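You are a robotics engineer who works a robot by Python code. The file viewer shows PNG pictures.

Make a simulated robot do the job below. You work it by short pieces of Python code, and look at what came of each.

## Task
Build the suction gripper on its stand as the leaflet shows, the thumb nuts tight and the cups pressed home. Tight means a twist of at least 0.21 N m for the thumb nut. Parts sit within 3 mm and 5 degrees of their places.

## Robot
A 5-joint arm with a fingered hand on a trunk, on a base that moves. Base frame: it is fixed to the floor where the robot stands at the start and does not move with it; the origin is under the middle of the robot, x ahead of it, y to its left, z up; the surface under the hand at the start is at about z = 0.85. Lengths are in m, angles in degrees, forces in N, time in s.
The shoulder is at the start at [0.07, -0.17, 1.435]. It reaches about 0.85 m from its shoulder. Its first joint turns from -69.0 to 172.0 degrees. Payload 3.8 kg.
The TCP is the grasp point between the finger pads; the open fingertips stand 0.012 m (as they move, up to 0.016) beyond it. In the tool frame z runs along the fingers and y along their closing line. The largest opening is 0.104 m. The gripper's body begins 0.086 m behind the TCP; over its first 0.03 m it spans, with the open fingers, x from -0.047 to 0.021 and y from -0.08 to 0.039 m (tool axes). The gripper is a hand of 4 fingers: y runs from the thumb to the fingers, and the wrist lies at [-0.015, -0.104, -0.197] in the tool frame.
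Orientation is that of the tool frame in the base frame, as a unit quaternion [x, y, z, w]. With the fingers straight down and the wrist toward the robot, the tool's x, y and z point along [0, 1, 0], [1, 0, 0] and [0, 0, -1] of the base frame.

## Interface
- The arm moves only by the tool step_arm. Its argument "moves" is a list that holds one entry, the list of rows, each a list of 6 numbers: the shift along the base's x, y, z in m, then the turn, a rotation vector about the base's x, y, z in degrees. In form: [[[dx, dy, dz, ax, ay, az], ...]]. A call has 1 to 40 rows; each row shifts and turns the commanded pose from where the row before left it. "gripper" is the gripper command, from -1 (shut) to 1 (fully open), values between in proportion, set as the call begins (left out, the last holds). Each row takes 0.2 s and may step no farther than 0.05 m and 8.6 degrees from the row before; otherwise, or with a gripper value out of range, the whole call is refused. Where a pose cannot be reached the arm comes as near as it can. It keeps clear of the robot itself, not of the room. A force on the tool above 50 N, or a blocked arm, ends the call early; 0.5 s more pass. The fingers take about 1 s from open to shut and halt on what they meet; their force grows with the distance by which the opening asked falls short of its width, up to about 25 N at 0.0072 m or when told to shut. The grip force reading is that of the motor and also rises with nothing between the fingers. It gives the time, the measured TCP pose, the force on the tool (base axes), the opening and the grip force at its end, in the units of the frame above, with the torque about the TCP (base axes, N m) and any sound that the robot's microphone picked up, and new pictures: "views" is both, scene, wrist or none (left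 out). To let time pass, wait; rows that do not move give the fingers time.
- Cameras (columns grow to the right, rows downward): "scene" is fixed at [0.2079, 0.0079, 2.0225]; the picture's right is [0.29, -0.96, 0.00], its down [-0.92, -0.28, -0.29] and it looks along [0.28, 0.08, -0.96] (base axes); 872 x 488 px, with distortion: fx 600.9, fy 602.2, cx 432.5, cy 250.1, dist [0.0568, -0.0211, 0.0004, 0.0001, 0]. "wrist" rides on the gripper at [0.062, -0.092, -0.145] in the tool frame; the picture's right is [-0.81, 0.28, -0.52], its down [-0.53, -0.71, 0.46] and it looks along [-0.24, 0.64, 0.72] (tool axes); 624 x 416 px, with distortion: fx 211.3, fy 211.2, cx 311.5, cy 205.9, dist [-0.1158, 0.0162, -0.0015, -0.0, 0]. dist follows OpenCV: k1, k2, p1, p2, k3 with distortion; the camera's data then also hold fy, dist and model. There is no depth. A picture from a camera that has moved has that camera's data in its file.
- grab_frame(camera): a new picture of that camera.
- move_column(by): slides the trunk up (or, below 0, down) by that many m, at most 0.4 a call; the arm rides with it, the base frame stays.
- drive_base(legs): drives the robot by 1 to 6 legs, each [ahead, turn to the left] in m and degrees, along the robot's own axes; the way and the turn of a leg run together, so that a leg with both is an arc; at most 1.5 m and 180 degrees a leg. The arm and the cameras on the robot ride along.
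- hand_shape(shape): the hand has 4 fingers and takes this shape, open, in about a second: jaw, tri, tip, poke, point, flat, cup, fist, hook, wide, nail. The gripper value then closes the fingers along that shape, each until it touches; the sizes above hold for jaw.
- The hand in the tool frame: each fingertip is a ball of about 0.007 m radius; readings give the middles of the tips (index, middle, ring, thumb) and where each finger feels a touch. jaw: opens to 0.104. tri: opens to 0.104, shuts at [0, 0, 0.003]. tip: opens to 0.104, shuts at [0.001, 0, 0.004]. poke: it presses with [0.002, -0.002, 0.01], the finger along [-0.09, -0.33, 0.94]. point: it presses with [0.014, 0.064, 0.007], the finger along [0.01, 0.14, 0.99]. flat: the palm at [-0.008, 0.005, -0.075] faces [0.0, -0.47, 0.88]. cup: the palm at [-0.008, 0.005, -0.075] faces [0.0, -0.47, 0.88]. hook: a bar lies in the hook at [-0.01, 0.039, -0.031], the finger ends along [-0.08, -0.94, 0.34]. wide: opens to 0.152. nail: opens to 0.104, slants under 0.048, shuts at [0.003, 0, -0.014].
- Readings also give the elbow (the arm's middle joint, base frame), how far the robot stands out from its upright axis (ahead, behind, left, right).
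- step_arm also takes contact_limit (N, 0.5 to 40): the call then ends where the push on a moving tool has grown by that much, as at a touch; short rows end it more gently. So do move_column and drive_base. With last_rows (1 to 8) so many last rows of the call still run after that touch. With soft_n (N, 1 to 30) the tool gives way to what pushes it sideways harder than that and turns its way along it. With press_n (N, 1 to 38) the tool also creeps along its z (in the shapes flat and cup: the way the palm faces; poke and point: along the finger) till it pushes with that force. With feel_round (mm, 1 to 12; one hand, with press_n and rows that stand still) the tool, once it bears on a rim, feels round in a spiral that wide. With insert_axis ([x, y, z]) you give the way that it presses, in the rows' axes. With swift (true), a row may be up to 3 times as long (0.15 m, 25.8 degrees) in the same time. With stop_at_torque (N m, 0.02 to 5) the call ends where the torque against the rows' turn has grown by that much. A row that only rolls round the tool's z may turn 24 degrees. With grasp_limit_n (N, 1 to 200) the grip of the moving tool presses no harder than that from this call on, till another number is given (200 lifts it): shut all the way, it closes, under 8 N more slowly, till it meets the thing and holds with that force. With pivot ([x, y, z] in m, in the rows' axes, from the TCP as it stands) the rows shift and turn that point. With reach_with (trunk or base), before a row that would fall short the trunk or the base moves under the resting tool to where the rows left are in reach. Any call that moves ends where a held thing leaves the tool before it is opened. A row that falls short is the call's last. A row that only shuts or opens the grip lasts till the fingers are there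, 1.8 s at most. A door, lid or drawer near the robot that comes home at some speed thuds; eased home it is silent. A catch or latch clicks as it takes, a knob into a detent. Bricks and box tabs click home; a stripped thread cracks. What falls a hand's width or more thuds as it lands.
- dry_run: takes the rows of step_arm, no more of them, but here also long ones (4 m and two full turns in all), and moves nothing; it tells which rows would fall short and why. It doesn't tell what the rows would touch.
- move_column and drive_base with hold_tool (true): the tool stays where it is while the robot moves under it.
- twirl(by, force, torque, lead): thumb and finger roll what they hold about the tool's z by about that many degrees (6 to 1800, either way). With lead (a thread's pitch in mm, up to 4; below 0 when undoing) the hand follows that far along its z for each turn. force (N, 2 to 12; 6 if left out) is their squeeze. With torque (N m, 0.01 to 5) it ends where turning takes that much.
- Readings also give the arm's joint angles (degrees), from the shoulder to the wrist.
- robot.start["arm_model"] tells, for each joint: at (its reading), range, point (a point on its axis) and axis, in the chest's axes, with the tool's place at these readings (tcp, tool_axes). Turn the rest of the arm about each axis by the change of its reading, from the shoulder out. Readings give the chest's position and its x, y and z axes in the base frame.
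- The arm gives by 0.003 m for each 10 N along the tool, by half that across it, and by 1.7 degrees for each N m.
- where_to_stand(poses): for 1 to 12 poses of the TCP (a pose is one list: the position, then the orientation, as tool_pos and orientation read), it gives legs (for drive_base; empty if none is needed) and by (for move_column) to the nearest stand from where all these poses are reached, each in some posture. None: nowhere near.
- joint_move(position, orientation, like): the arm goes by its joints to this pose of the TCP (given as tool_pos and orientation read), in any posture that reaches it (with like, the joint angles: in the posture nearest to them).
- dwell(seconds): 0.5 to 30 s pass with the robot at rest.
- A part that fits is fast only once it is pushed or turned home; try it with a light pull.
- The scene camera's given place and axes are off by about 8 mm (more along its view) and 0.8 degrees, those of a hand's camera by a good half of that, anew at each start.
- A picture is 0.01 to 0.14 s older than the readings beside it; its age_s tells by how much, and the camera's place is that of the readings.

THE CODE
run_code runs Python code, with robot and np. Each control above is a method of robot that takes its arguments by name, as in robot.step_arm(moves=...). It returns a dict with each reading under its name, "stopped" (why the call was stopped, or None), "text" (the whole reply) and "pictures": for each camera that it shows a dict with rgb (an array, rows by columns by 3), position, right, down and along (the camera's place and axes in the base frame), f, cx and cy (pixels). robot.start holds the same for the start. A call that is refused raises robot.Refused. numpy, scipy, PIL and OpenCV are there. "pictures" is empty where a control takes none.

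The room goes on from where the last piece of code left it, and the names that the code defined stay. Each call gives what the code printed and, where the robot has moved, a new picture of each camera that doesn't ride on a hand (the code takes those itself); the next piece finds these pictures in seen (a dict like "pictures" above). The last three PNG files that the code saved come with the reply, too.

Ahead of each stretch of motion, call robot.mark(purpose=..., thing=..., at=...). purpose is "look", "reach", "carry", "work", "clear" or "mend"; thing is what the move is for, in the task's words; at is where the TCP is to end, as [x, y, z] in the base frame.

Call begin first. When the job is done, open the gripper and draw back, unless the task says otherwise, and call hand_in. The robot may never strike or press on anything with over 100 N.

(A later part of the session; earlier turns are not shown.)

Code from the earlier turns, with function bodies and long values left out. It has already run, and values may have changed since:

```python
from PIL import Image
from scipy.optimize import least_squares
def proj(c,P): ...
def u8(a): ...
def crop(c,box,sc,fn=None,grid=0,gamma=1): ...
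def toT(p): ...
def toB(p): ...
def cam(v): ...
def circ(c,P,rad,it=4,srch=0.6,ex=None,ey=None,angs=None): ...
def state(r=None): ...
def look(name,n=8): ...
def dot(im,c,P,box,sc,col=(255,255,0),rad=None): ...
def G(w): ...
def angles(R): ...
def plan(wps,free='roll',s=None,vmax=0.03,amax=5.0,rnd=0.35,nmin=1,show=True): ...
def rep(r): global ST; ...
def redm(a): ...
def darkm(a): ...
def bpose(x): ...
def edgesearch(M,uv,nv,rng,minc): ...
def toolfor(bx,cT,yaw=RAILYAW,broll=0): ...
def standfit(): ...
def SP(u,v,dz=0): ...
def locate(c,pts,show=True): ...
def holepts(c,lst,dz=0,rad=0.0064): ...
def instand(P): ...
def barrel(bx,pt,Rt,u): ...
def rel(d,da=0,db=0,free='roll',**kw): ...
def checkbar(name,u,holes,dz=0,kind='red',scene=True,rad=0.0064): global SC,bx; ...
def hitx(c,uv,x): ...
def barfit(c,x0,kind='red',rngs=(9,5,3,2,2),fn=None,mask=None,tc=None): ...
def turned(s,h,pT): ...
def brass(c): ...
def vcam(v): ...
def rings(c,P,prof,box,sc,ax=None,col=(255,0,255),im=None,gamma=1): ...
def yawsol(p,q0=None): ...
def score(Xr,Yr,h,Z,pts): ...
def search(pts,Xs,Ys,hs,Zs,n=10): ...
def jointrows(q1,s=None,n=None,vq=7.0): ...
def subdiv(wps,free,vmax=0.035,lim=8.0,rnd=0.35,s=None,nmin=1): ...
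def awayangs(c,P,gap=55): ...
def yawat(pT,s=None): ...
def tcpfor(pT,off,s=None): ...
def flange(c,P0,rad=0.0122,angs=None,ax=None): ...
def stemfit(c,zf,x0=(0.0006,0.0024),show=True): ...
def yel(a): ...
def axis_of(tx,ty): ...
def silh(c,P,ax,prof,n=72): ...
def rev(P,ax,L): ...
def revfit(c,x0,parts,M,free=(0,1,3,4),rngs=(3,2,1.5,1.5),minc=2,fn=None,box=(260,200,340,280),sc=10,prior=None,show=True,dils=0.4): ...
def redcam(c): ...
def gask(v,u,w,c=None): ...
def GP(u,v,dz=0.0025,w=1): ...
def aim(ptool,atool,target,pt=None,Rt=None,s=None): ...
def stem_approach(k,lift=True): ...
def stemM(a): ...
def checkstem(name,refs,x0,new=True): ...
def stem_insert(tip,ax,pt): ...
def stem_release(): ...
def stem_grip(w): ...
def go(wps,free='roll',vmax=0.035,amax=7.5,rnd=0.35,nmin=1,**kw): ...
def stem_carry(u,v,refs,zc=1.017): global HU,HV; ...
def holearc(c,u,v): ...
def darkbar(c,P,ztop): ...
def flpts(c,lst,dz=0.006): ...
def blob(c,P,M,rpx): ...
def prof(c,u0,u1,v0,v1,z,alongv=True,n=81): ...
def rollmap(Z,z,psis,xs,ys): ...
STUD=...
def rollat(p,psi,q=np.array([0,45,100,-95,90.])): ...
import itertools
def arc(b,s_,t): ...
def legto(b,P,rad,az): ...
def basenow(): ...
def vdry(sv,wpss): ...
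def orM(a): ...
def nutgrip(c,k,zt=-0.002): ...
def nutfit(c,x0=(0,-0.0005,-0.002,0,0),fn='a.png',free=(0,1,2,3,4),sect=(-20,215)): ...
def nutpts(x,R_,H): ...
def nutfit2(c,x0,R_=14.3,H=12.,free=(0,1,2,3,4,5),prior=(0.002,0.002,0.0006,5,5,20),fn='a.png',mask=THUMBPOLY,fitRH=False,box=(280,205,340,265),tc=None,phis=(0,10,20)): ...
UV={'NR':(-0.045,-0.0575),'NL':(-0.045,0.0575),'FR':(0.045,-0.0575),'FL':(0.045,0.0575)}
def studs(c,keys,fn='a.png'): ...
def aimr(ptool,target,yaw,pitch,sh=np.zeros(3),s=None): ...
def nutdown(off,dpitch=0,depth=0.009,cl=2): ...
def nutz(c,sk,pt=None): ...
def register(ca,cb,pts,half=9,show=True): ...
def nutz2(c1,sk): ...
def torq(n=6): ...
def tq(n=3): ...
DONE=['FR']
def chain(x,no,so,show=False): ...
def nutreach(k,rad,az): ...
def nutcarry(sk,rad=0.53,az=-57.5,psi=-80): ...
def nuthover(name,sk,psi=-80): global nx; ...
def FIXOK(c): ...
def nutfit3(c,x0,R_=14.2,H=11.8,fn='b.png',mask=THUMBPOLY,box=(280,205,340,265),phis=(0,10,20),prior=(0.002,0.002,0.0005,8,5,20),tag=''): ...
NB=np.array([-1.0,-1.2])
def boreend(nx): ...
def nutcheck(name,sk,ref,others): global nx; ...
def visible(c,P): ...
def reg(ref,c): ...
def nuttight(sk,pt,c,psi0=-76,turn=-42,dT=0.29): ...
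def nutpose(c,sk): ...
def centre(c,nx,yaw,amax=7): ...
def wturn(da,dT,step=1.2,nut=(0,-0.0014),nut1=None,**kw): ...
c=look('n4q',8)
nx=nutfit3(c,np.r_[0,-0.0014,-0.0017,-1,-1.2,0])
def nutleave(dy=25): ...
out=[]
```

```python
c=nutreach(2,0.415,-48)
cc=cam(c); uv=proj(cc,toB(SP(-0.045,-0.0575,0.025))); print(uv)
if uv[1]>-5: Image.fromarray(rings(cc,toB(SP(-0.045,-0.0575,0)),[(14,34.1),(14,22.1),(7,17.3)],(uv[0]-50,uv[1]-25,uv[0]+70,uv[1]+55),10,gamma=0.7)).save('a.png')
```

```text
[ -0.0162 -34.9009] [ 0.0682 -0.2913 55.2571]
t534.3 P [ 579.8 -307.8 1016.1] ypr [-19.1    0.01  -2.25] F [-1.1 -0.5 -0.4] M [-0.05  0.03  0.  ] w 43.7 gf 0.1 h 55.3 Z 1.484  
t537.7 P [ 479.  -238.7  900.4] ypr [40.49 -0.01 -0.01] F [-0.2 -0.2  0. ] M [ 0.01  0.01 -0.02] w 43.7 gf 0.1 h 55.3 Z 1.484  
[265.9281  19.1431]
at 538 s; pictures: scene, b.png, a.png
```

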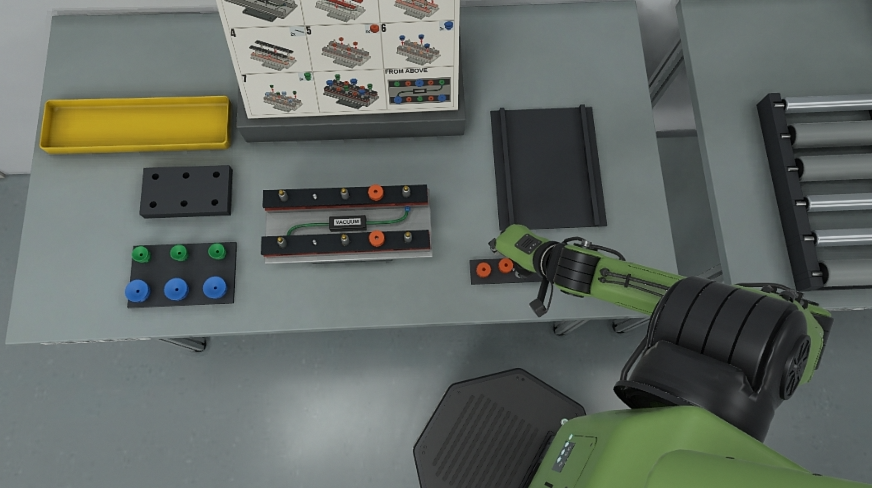

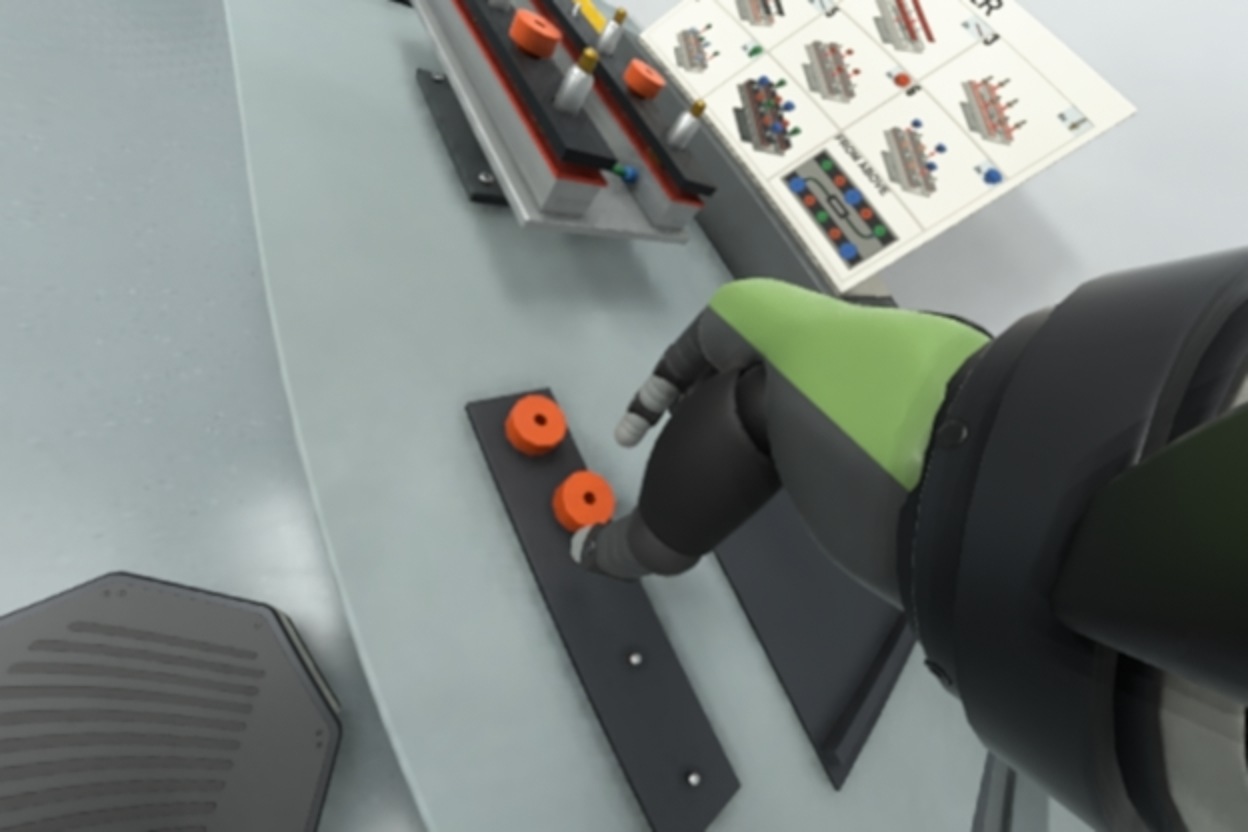

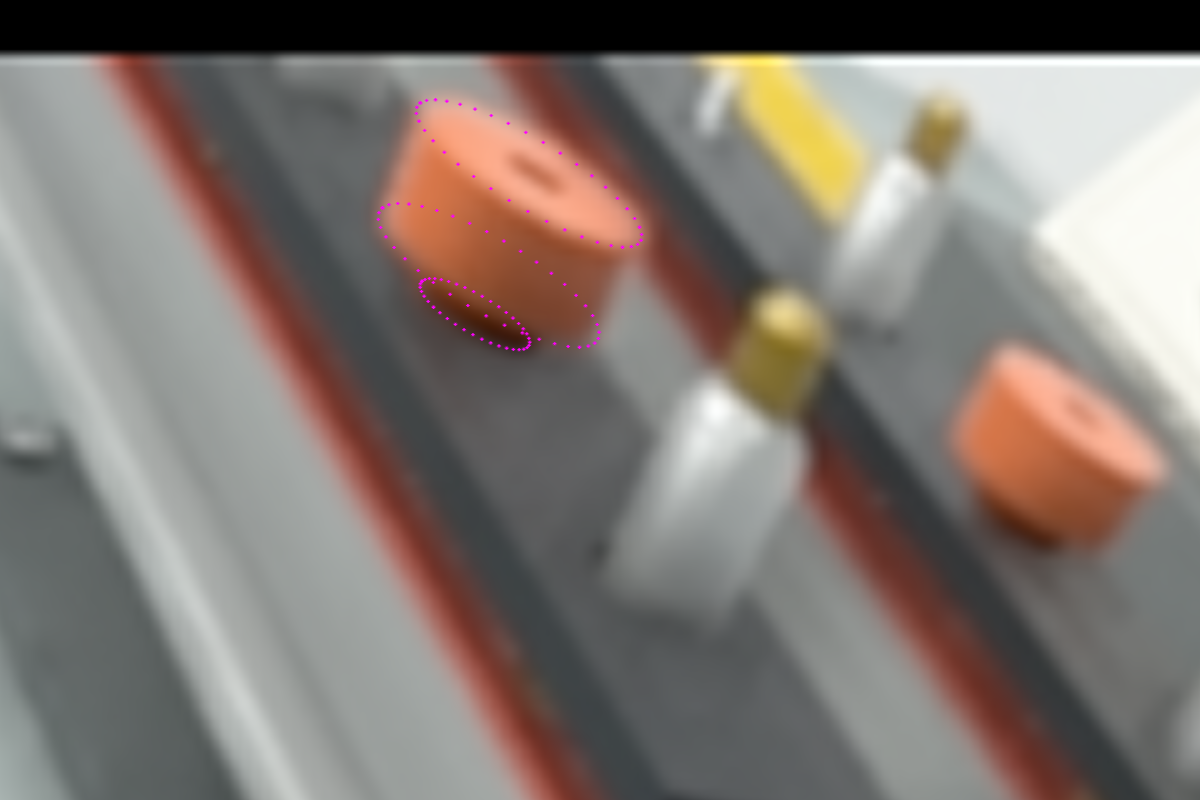

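```python
box=(255,50,370,125); im=crop(c,box,11,gamma=0.55)
for u0 in (-0.045,0.045):
  for z,col in ((0.0,(0,255,0)),(0.0035,(0,255,255)),(0.0093,(255,255,0)),(0.0173,(255,128,0))):
    for u in np.arange(-0.017,0.0171,0.0034): dot(im,cc,toB(SP(u0+u,-0.155,z)),np.array(box),11,col)
Image.fromarray(im).save('a.png')
r=nutgrip(c,2)
c=look('n2g',8); nx=nutfit3(c,[0,-0.0015,-0.0022,-1,-1.2,0])
assert r['gripper_width']>0.019 and abs(nx[0])<0.002
r=nutcarry('NL')
c=look('n2d',8); nx=nutfit3(c,[0,-0.0015,-0.0022,nx[3],-1.2,0]); sp=studs(c,['NL','FL'],fn=None)
Image.fromarray(u8(c['rgb'])).resize((1248,832)).save('c.png')
```

```text
to go [  1.2   0.2 -28.9] 5.8 0.05
t539.3 P [ 480.2 -239.1  870.4] ypr [40.49 -0.04  0.12] F [-0.3  0.4 -0.2] M [-0.01  0.01  0.03] w 43.7 gf 0.0 h 55.3 Z 1.484  
t540.6 P [ 480.4 -239.   870.7] ypr [40.47 -0.04  0.05] F [-0.3 -0.2 -0.2] M [-0.01  0.    0.  ] w 21.4 gf 6.4 h 55.3 Z 1.484  {'mean force': [0.02, -0.11, 0.25], 'touch': [[2.6, 11.4, 4.4], None, None, [-1.7, -15.5, 3.1]]}
[[0.0005, 0.0157, 0.0043], [-0.0093, -0.0031, -0.0493], [-0.0255, -0.0075, -0.0569], [-0.0001, -0.0216, 0.0027]]
 nut top [ 0.47 -2.77 -2.52] tilt [-0.2  0.4] phi 0 dil [-0.2  -0.11] n 61 med 0.07
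t543.9 P [ 597.8 -309.4 1012.9] ypr [-24.28   0.12  -3.47] F [-0.6 -0.2 -0.8] M [ 0.02  0.02 -0.01] w 18.8 gf 6.4 h 55.3 Z 1.484  {'touch': [[1.3, 11.6, 3.8], None, None, [-1.4, -14.2, 3.8]]}
Traceback (most recent call last):
  File "code160", line 9, in <module>
    r=nutcarry('NL')
  File "code144", line 7, in nutcarry
    r=go([[P0[0],P0[1],P0[2]+0.025,y0,0],[P0[0]+0.1*(pre[0]-P0[0]),P0[1]+0.1*(pre[1]-P0[1]),0.93,y0-8,0],[*pre,b[2]+psi,0]],vmax=0.028,amax=6); assert not r['stopped'] and r['gripper_width']>0.019
                                                                                                                                                       ^^^^^^^^^^^^^^^^^^^^^^^^^^^^^^^^^^^^^^^^^^^^^
AssertionError
at 544 s; pictures: scene, a.png, b.png
```

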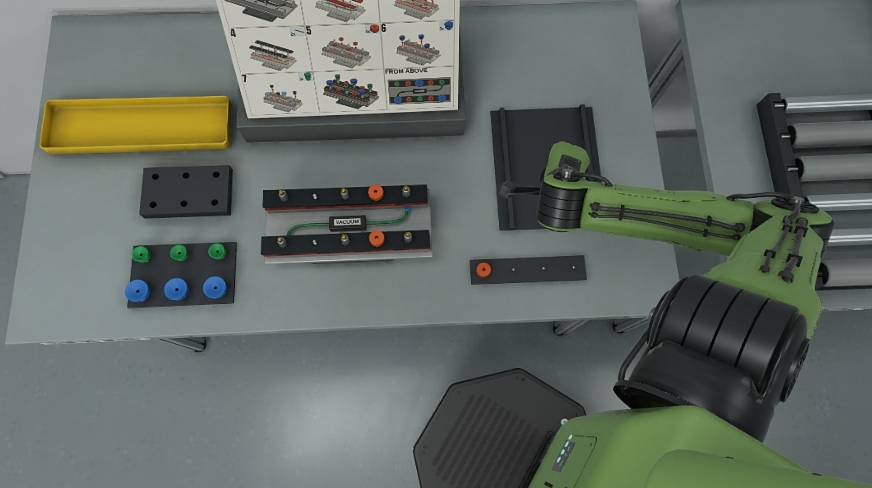

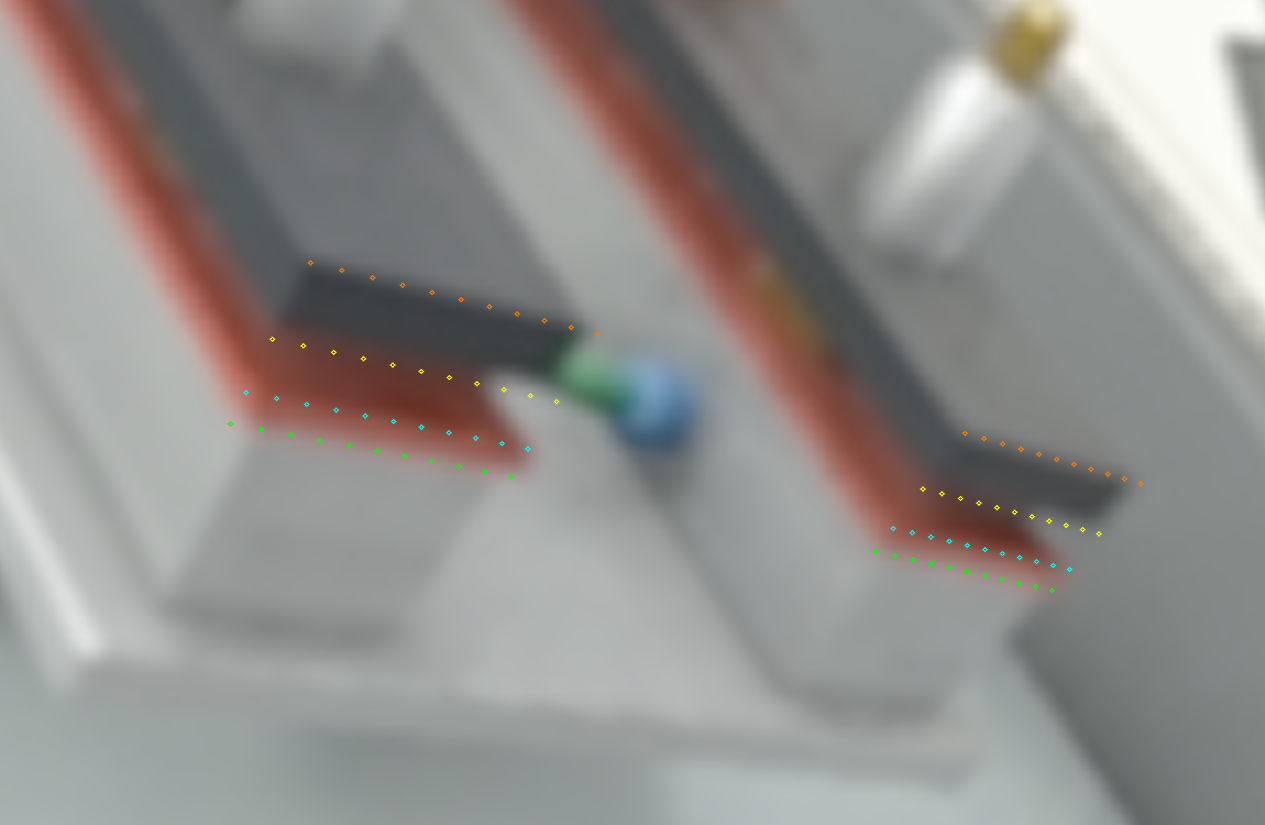

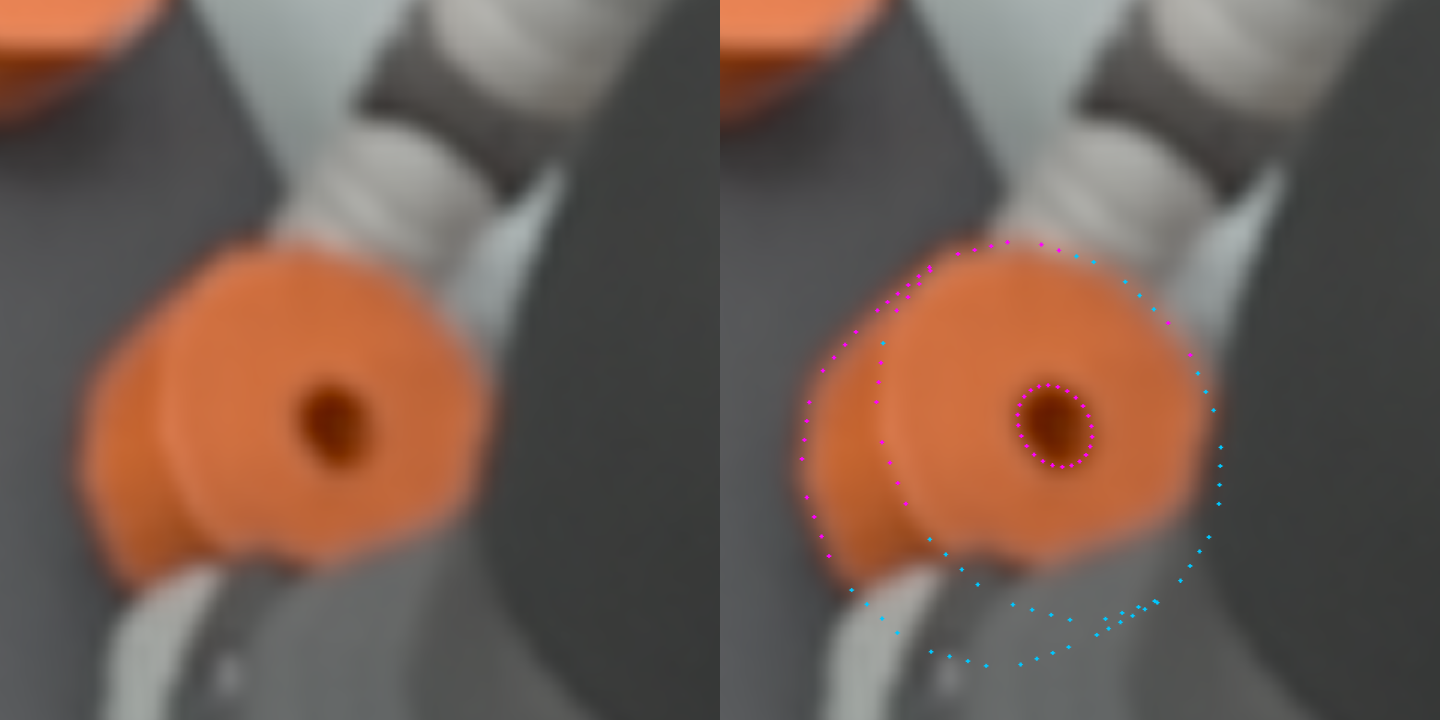

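```python
def nutcarry(sk,rad=0.53,az=-57.5,psi=-80,lift=True):
    if lift:
        robot.mark(purpose='carry',thing='thumb nut',at=toB(STUD[sk]+[0,0,0.004]).tolist())
        s=state(); P0=toT(s['p']); y0=angles(s['R'])[0]; b=basenow()
        pre=np.r_[b[:2]+rad*np.array([np.cos(np.radians(b[2]+az)),np.sin(np.radians(b[2]+az))]),1.012]
        r=go([[P0[0],P0[1],P0[2]+0.025,y0,0],[P0[0]+0.1*(pre[0]-P0[0]),P0[1]+0.1*(pre[1]-P0[1]),0.93,y0-8,0],[*pre,b[2]+psi,0]],vmax=0.028,amax=6); assert not r['stopped'] and r['gripper_width']>0.015
    l,e=legto(basenow(),STUD[sk],rad,az); print(l,e); assert e[0]<0.138
    r=rep(robot.drive_base(legs=[l.tolist()])); assert not r['stopped'] and r['gripper_width']>0.015
    return r
r=nutcarry('NL',lift=False)
c=look('n2d',8); nx=nutfit3(c,[0,-0.0015,-0.0022,nx[3],-1.2,0]); sp=studs(c,['NL','FL'])
Image.fromarray(u8(c['rgb'])).resize((1248,832)).save('c.png')
```

```text
[ 0.104  38.6312] [ 0.0945 -0.1922 93.9665]
t546.5 P [ 522.2  123.  1012.9] ypr [14.39  0.13 -3.46] F [-0.8 -0.1 -0.6] M [ 0.    0.03 -0.02] w 18.7 gf 6.3 h 93.9 Z 1.484  {'touch': [[1.0, 12.0, 4.4], None, None, [-0.9, -14.0, 3.1]]}
 nut top [ 0.31 -2.36 -2.47] tilt [-2.7  0.2] phi 7 dil [-0.13 -0.1 ] n 49 med 0.08
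stud NL [ 1.13 -0.25 -0.  ]
stud FL [-14.29  -1.12  -0.  ]
at 546 s; pictures: scene, b.png, a.png, c.png
```

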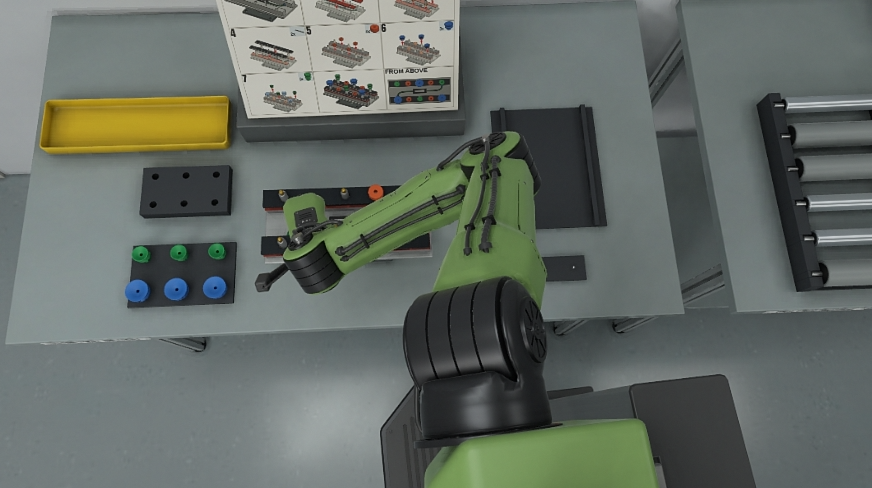

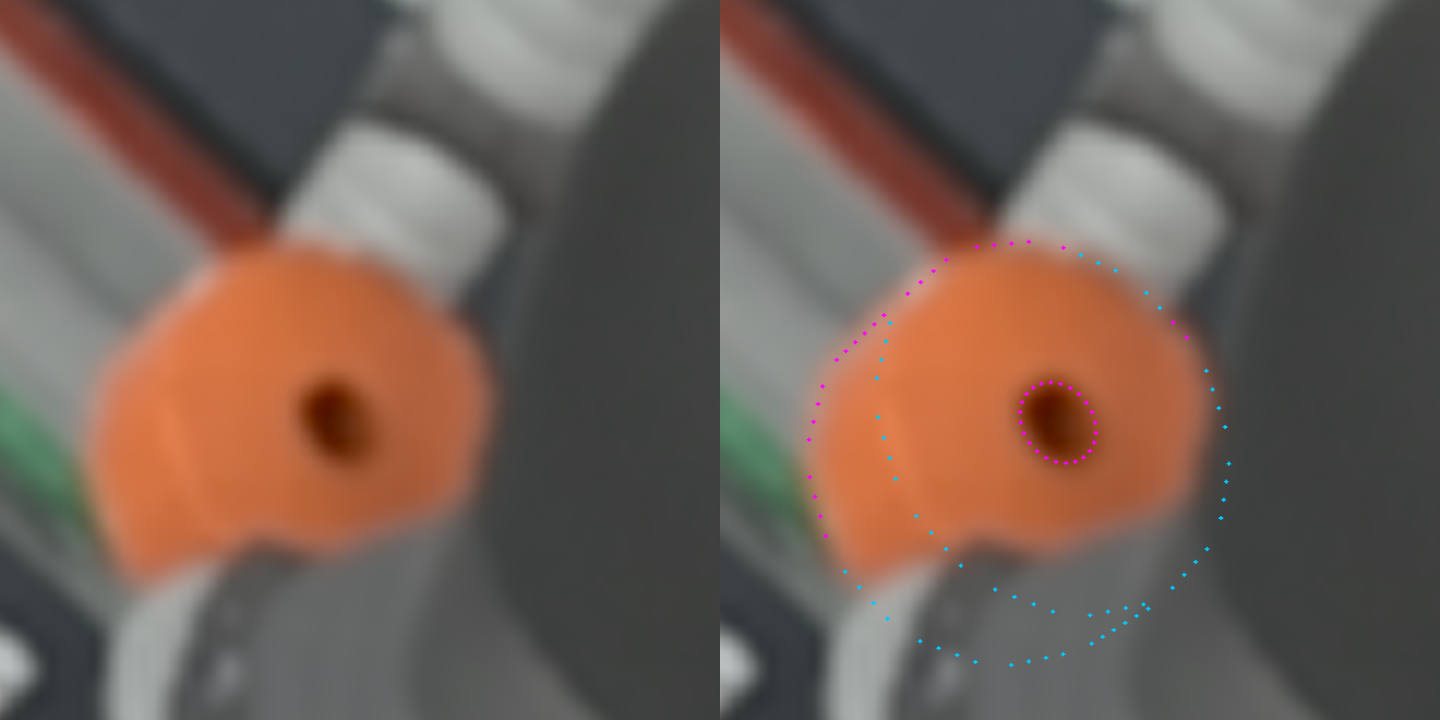

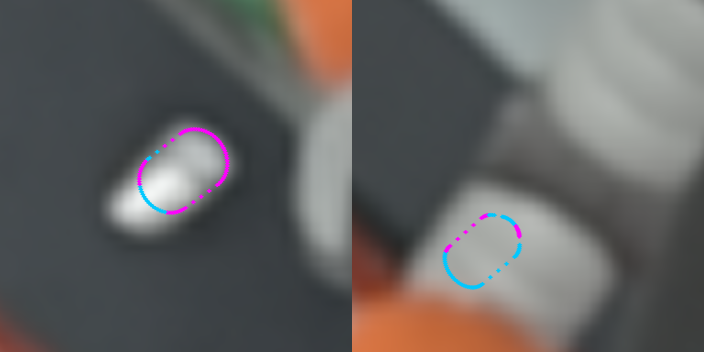

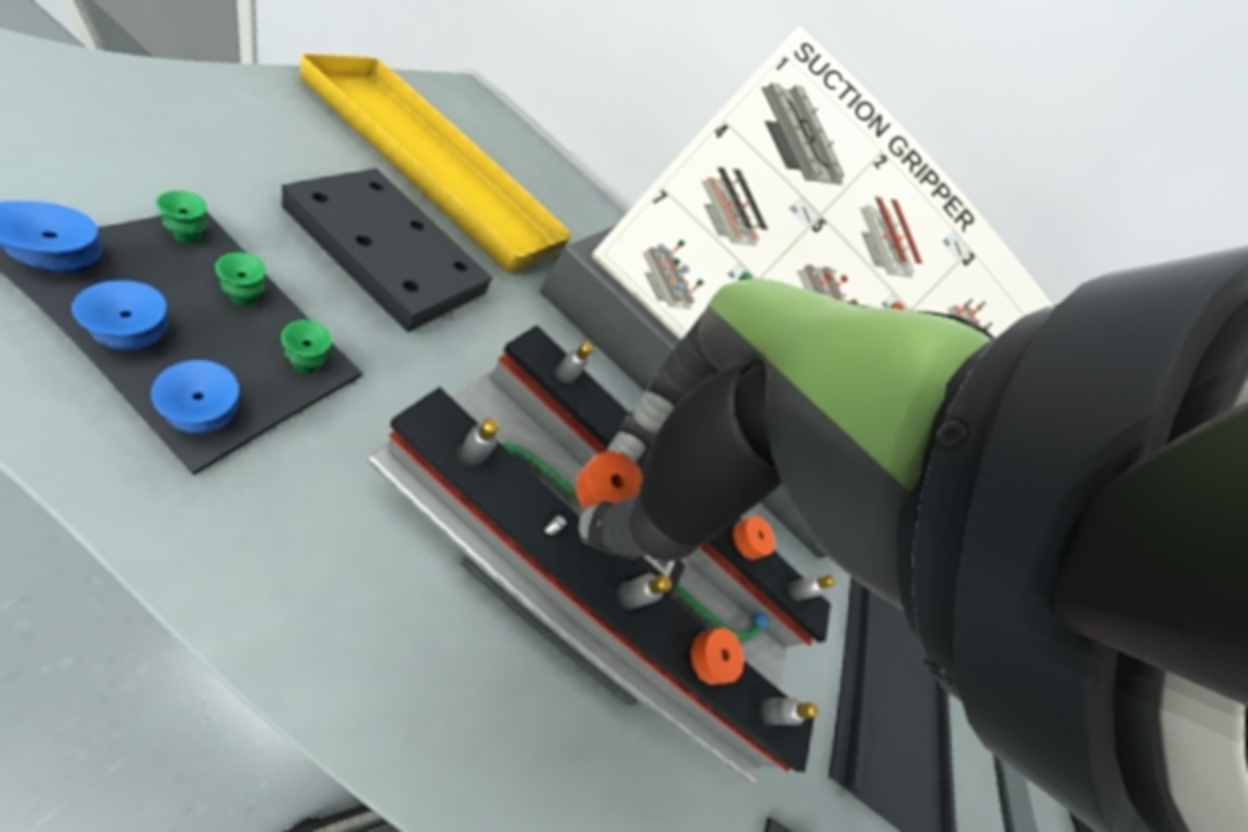

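```python
def nutpts_obs(c):
    out=[]; cc=cam(c)
    for k in DONE:
        P0=SP(*UV[k],0.03405)
        if not visible(c,P0): continue
        uv=proj(cc,toB(P0))
        if not(12<uv[0]<612 and 12<uv[1]<404): continue
        P,r_,e=circ(cc,toB(P0),0.003,srch=0.6); print('nut',k,((instand(P)-[*UV[k],0.03405])*1e3).round(2),round(e,2))
        if e<0.2: out.append((P0,proj(cc,P)))
    return out
BARB=[([(3.2,41),(3.5,46.5),(2.8,48.3),(1,49.2)],(0,360))]
STEMS={'NL':(-0.045,0.115),'NC':(-0.045,0),'NR':(-0.045,-0.115),'FL':(0.045,0.115),'FC':(0.045,0),'FR':(0.045,-0.115)}
def barbs(c,keys=None,fn=None,cc=None,show=True):
    cc=cc or cam(c); out=[]; ims=[]; M=yel(c['rgb'].astype(float))
    for k in (keys or STEMS):
        P0=SP(*STEMS[k],0.045); uv=proj(cc,toB(P0))
        if not(14<uv[0]<610 and 14<uv[1]<402) or (c['f']<400 and not visible(c,P0)): continue
        x,im=revfit(cc,np.r_[toB(SP(*STEMS[k],0)),0,0],BARB,M,free=(0,1),box=(uv[0]-14,uv[1]-14,uv[0]+14,uv[1]+14),sc=8,show=False,rngs=(3,2,1.5,1.5),minc=4,dils=0.6)
        if show: print('barb',k,((instand(x[:3])-[*STEMS[k],0])*1e3).round(2))
        ims.append(im[:220,:220]); out.append((P0,proj(cc,x[:3]+[0,0,0.045])))
    if fn and ims: Image.fromarray(np.hstack(ims)).save(fn)
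    return out
c1,pt,Rt=locate(c,nutpts_obs(c)+studs(c,['NL'],fn=None)+barbs(c,fn='a.png'))
ax=nx[3:5]-NB; print(ax,boreend(nx))
w=aimr(boreend(nx),SP(*UV['NL'],0.0305),basenow()[2]-80,-0.6*ax[0],toT(pt-c['tp'])); print(np.round(w,4))
r=go([w],vmax=0.012); assert not r['stopped']
def nutcheck(name,sk):
    global nx
    c=look(name,8); nx=nutfit3(c,np.r_[0,-0.0015,-0.002,nx[3]*0.7,-1.2,nx[5]],phis=(0,10,-10))
    c1,pt,Rt=locate(c,nutpts_obs(c)+studs(c,[k for k in UV if k not in DONE and k!=sk and visible(c,SP(*UV[k],0.022))],fn=None)+barbs(c,fn='a.png'))
    be=boreend(nx); off=(instand(pt+Rt@be)-[*UV[sk],0.026]); print('bore end rel. stud top',(off*1e3).round(2),'lean',np.degrees(toT(Rt@axis_of(*(nx[3:5]-NB)))[:2]).round(1))
    return c,c1,pt,off
c,c1,pt,off=nutcheck('n2e','NL')
```

```text
nut NR [ 0.11 -0.27  0.  ] 0.14
stud NL [ 1.13 -0.25 -0.  ]
barb NL [0.78 0.4  0.  ]
barb FL [ 2.19 -0.09  0.  ]
locate: shift [-0.09 -0.04 -0.99] rot [-0.11  0.05  0.13] res px [ 0.18 -0.1  -0.4   0.11  0.2  -0.04 -0.34  0.06]
[-1.6657  1.3795] [-0.0002 -0.002   0.0135]
[ 0.5227  0.1232  0.9768 13.8837  0.9994]
t548.2 P [521.8 122.5 978. ] ypr [13.99  0.88 -0.56] F [-0.3 -0.6 -0.2] M [0.02 0.02 0.01] w 18.7 gf 5.5 h 93.9 Z 1.485  {'touch': [[0.9, 12.0, 3.4], None, None, [-1.4, -15.3, 3.2]]}
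 nut top [ 0.55 -2.74 -2.97] tilt [-1. -1.] phi 10 dil [-0.18 -0.07] n 53 med 0.09
barb NL [-0.31  0.05  0.  ]
barb FL [ 0.61 -0.16  0.  ]
locate: shift [ 1.07  0.21 -1.08] rot [0.   0.01 0.03] res px [ 0.09  0.01 -0.14 -0.02]
bore end rel. stud top [-0.53 -0.02  6.1 ] lean [0.6 1. ]
at 548 s; pictures: scene, b.png, a.png
```

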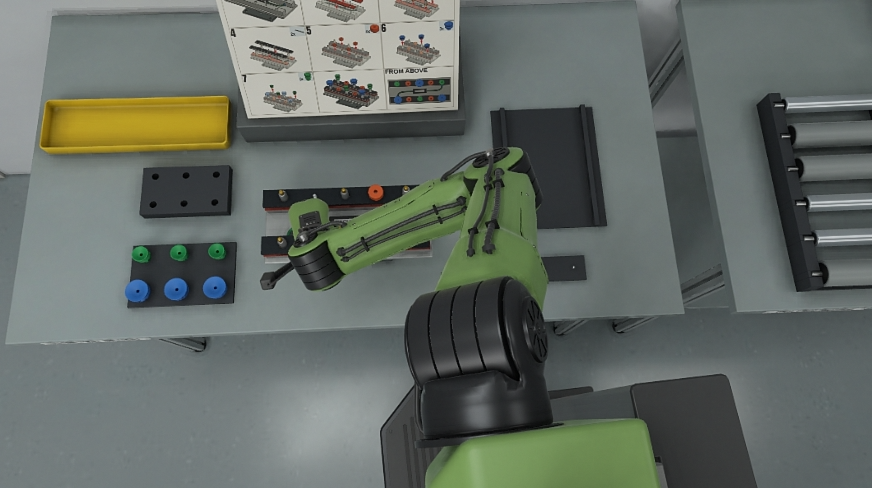

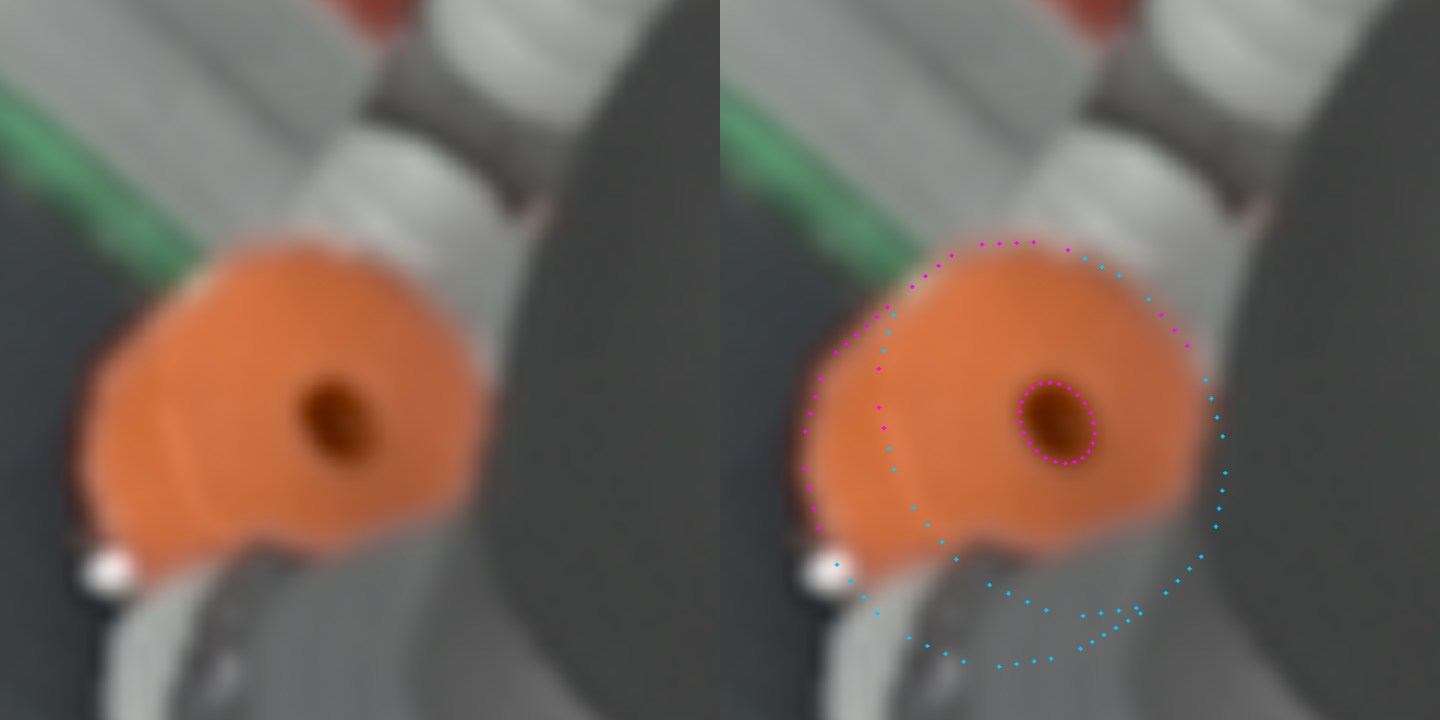

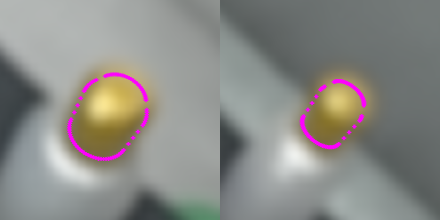

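```python
r=nutdown(np.array([0,0,0]),-0.6,depth=0.012,cl=2.5)
c,c1,pt,off=nutcheck('n2f','NL'); o=nutz2(c1,'NL')
assert o[2]<39.3 and np.hypot(*o[:2])<1.0
robot.mark(purpose='work',thing='thumb nut',at=toB(SP(*UV['NL'],0.033)).tolist())
r=rep(robot.twirl(by=1100,force=6,torque=0.09,lead=1.25))
c=look('n2k',8); nutz2(cam(c),'NL'); nx=nutpose(c,'NL')
```

```text
t550.8 P [523.  123.3 967.2] ypr [13.99  0.26  0.25] F [0.7 0.4 2.2] M [0.   0.   0.01] w 18.6 gf 6.4 h 93.9 Z 1.484 STOP stopped in row 11: the force on the tool changed by as much as was asked; the commanded pose now lies on the row's line, as far along as the tool got {'touch': [[1.2, 12.3, 5.3], None, None, [-0.7, -15.4, 3.0]], 'stopped in row 11': "the force on the tool changed by as much as was asked; the commanded pose now lies on the row's line, as far along as the tool got"}
 nut top [ 0.8  -2.91 -4.15] tilt [-1.1 -0.5] phi 4 dil [-0.23 -0.05] n 59 med 0.06
barb NL [-0.14 -0.15  0.  ]
barb FL [ 0.1  -0.35  0.  ]
locate: shift [ 0.35  0.25 -0.26] rot [0.   0.   0.03] res px [ 0.06  0.03 -0.09 -0.05]
bore end rel. stud top [-0.54  0.59 -2.58] lean [0.4 0.3]
nut top over rail [ 0.07  0.25 38.52] 0.08
t608.2 P [523.1 122.6 964.3] ypr [13.88  0.3   0.45] F [-0.1  0.  -0.5] M [-0.01 -0.03  0.02] w 25.0 gf 0.0 h 93.9 Z 1.484  {'fingers rolled': 1101.0, 'strokes': 29}
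nut top over rail [-0.06 -0.2  34.5 ] 0.09
 nut top [ 0.4  -1.77 -1.62] tilt [-0.8  0.3] phi 10 dil [-0.1   0.01] n 64 med 0.05
at 608 s; pictures: scene, a.png, b.png
```

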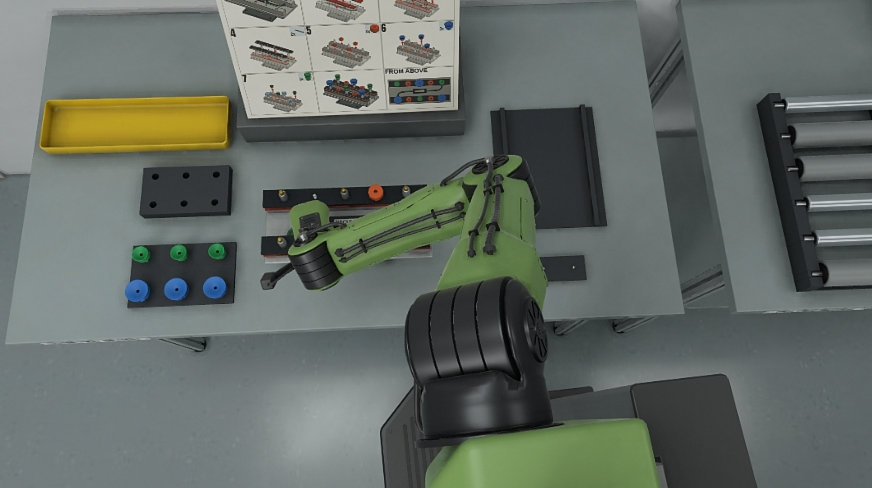

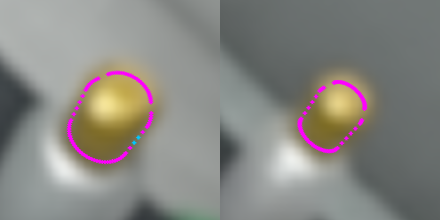

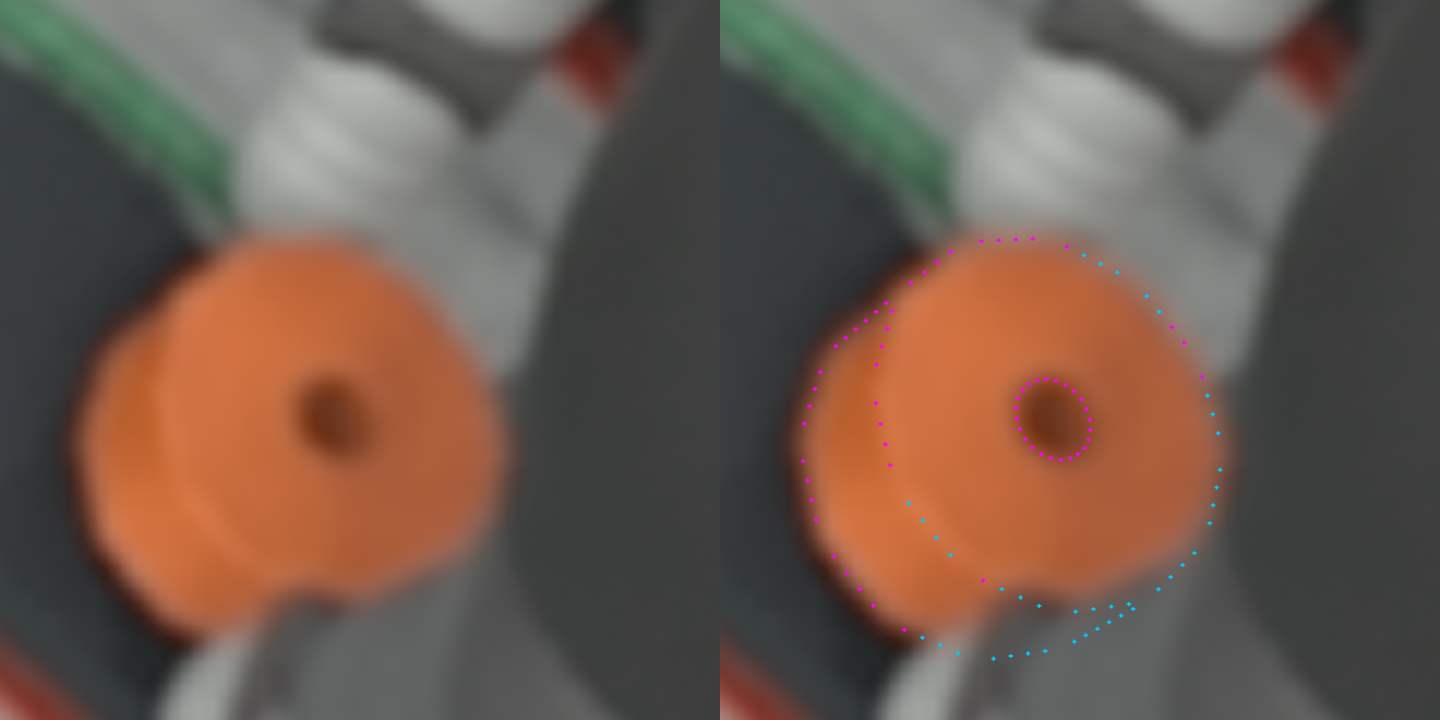

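```python
r=rep(robot.twirl(by=200,force=6,torque=0.09,lead=1.25)); print(r['fingertips'])
c=look('n2l',8); nutz2(cam(c),'NL'); nx=nutpose(c,'NL')
```

```text
t622.2 P [522.9 122.8 964.2] ypr [13.79  0.3   0.51] F [ 0.2 -1.8  0.6] M [-0.02 -0.02 -0.03] w 23.7 gf 8.8 h 93.9 Z 1.484 STOP the wrist has no room to roll {'mean force': [-0.09, -0.96, 0.07], 'touch': [[2.1, 12.2, 4.5], None, None, [-1.1, -14.3, 3.3]], 'fingers rolled': 66.0, 'strokes': 2}
[[0.001, 0.018, 0.0044], [-0.0082, -0.0022, -0.059], [-0.0248, -0.0047, -0.065], [0.001, -0.0204, 0.0036]]
nut top over rail [ 0.03  0.09 35.32] 0.06
 nut top [ 0.75 -1.89 -3.37] tilt [-1.5 -0.5] phi 26 dil [-0.21  0.02] n 60 med 0.08
at 622 s; pictures: scene, b.png
```

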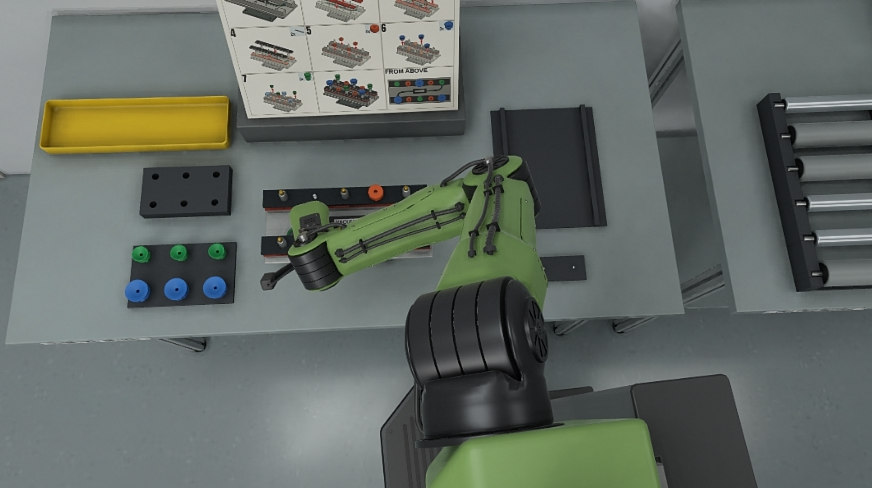

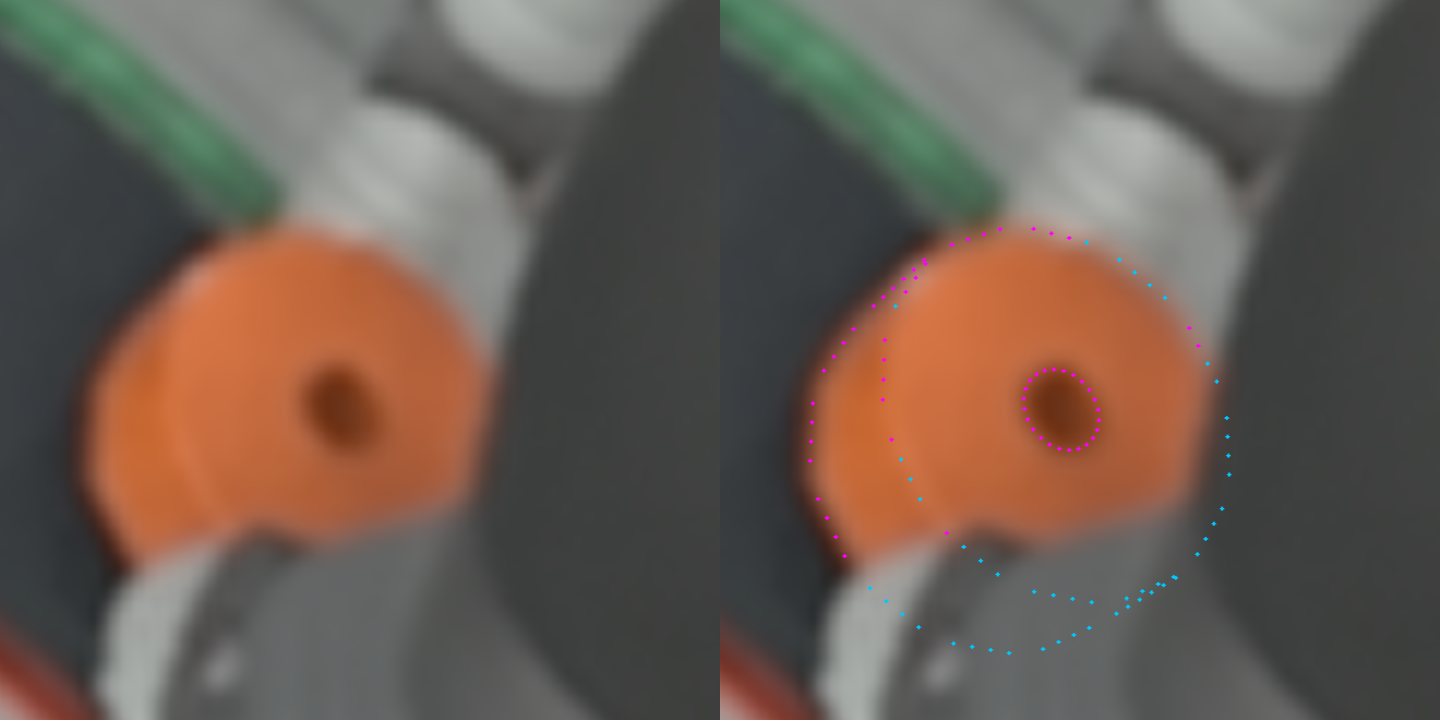

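```python
r=wturn(-26,0.31,nut=(0.0002,-0.0014),gripper=-1,grasp_limit_n=19); tq(1)
c=look('n2m',8); nx=nutfit3(c,np.r_[0,-0.0014,-0.0017,-1,-1.2,0])
```

```text
24 rows, end [-12.19   0.35   0.09]
t628.8 P [522.9 122.3 963.9] ypr [-11.48   0.4    0.09] F [-1.9 -0.1  0.3] M [-0.02  0.02  0.22] w 20.1 gf 18.7 h 93.9 Z 1.485  {'touch': [[0.3, 12.6, 3.5], None, None, [-0.6, -14.7, 2.6]]}
twist [0.22, 0.26] mean 0.240
 nut top [ 0.31 -1.54 -2.55] tilt [-1.8 -0.4] phi 5 dil [-0.03 -0.  ] n 56 med 0.07
at 629 s; pictures: scene, b.png
```

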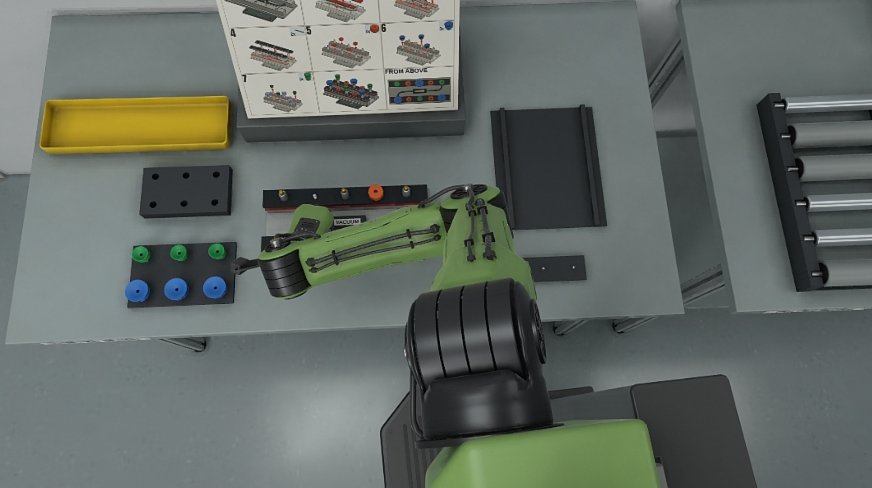

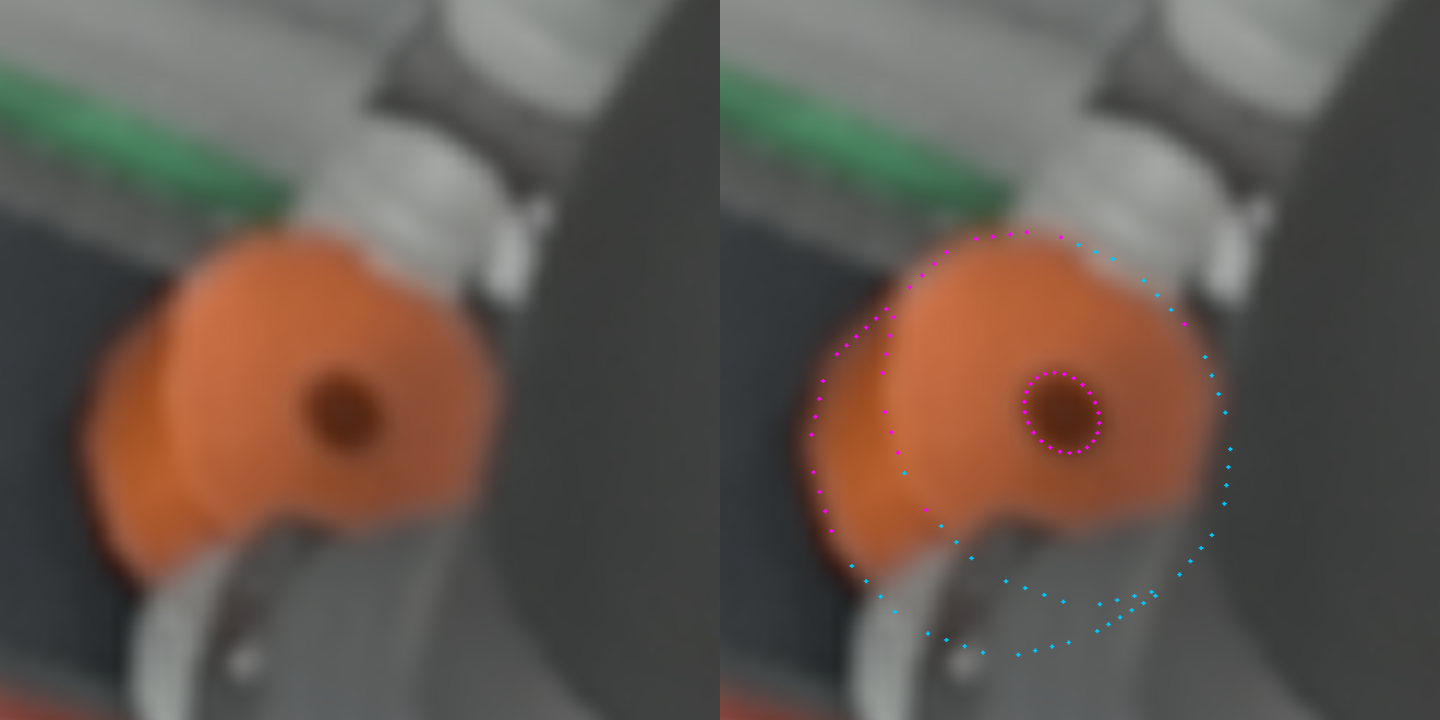

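```python
r=wturn(-13,0.11,nut=(0.0002,-0.0014)); T=tq(3); print(state()['q'])
```

```text
13 rows, end [-24.49   0.4   -1.09]
t632.2 P [522.7 122.3 963.9] ypr [-24.54   0.49  -1.07] F [-1.2 -0.7  0.2] M [0.02 0.02 0.29] w 20.3 gf 18.8 h 93.9 Z 1.485  {'touch': [[0.4, 12.2, 3.9], None, None, [0.3, -14.1, 3.2]]}
twist [0.29, 0.28, 0.27, 0.19] mean 0.258
[ -11.8   33.3  100.1 -107.   120. ]
at 634 s; pictures: scene
```

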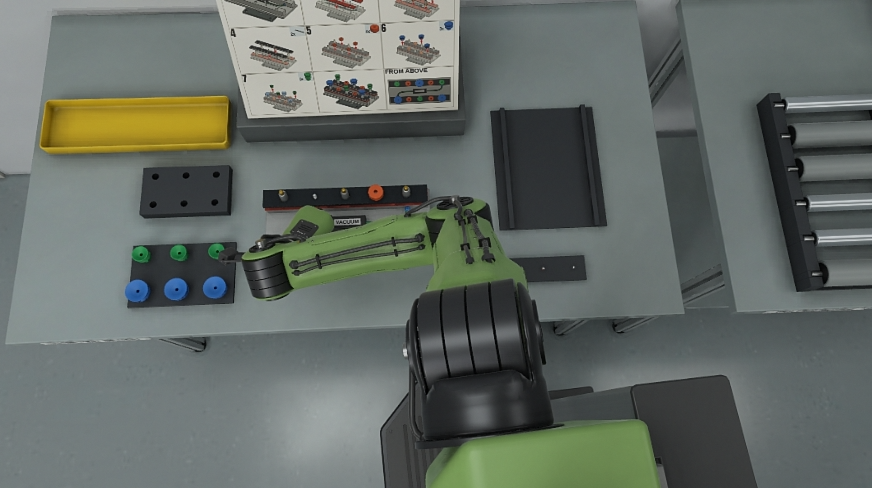

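```python
r=wturn(-4.5,0.12,nut=(0.0002,-0.0014)); T=tq(2); print(state()['q'])
```

```text
6 rows, end [-28.98   0.45  -1.67]
t635.1 P [521.7 122.  964.2] ypr [-28.85   0.46  -1.6 ] F [-1.4 -0.7  0.9] M [0.03 0.01 0.23] w 19.3 gf 19.1 h 93.9 Z 1.484  {'touch': [[0.8, 12.7, 3.6], None, None, [0.2, -13.0, 2.7]]}
twist [0.23, 0.26, 0.31] mean 0.267
[  -9.9   32.6   98.5 -109.6  122.5]
at 636 s; pictures: scene
```

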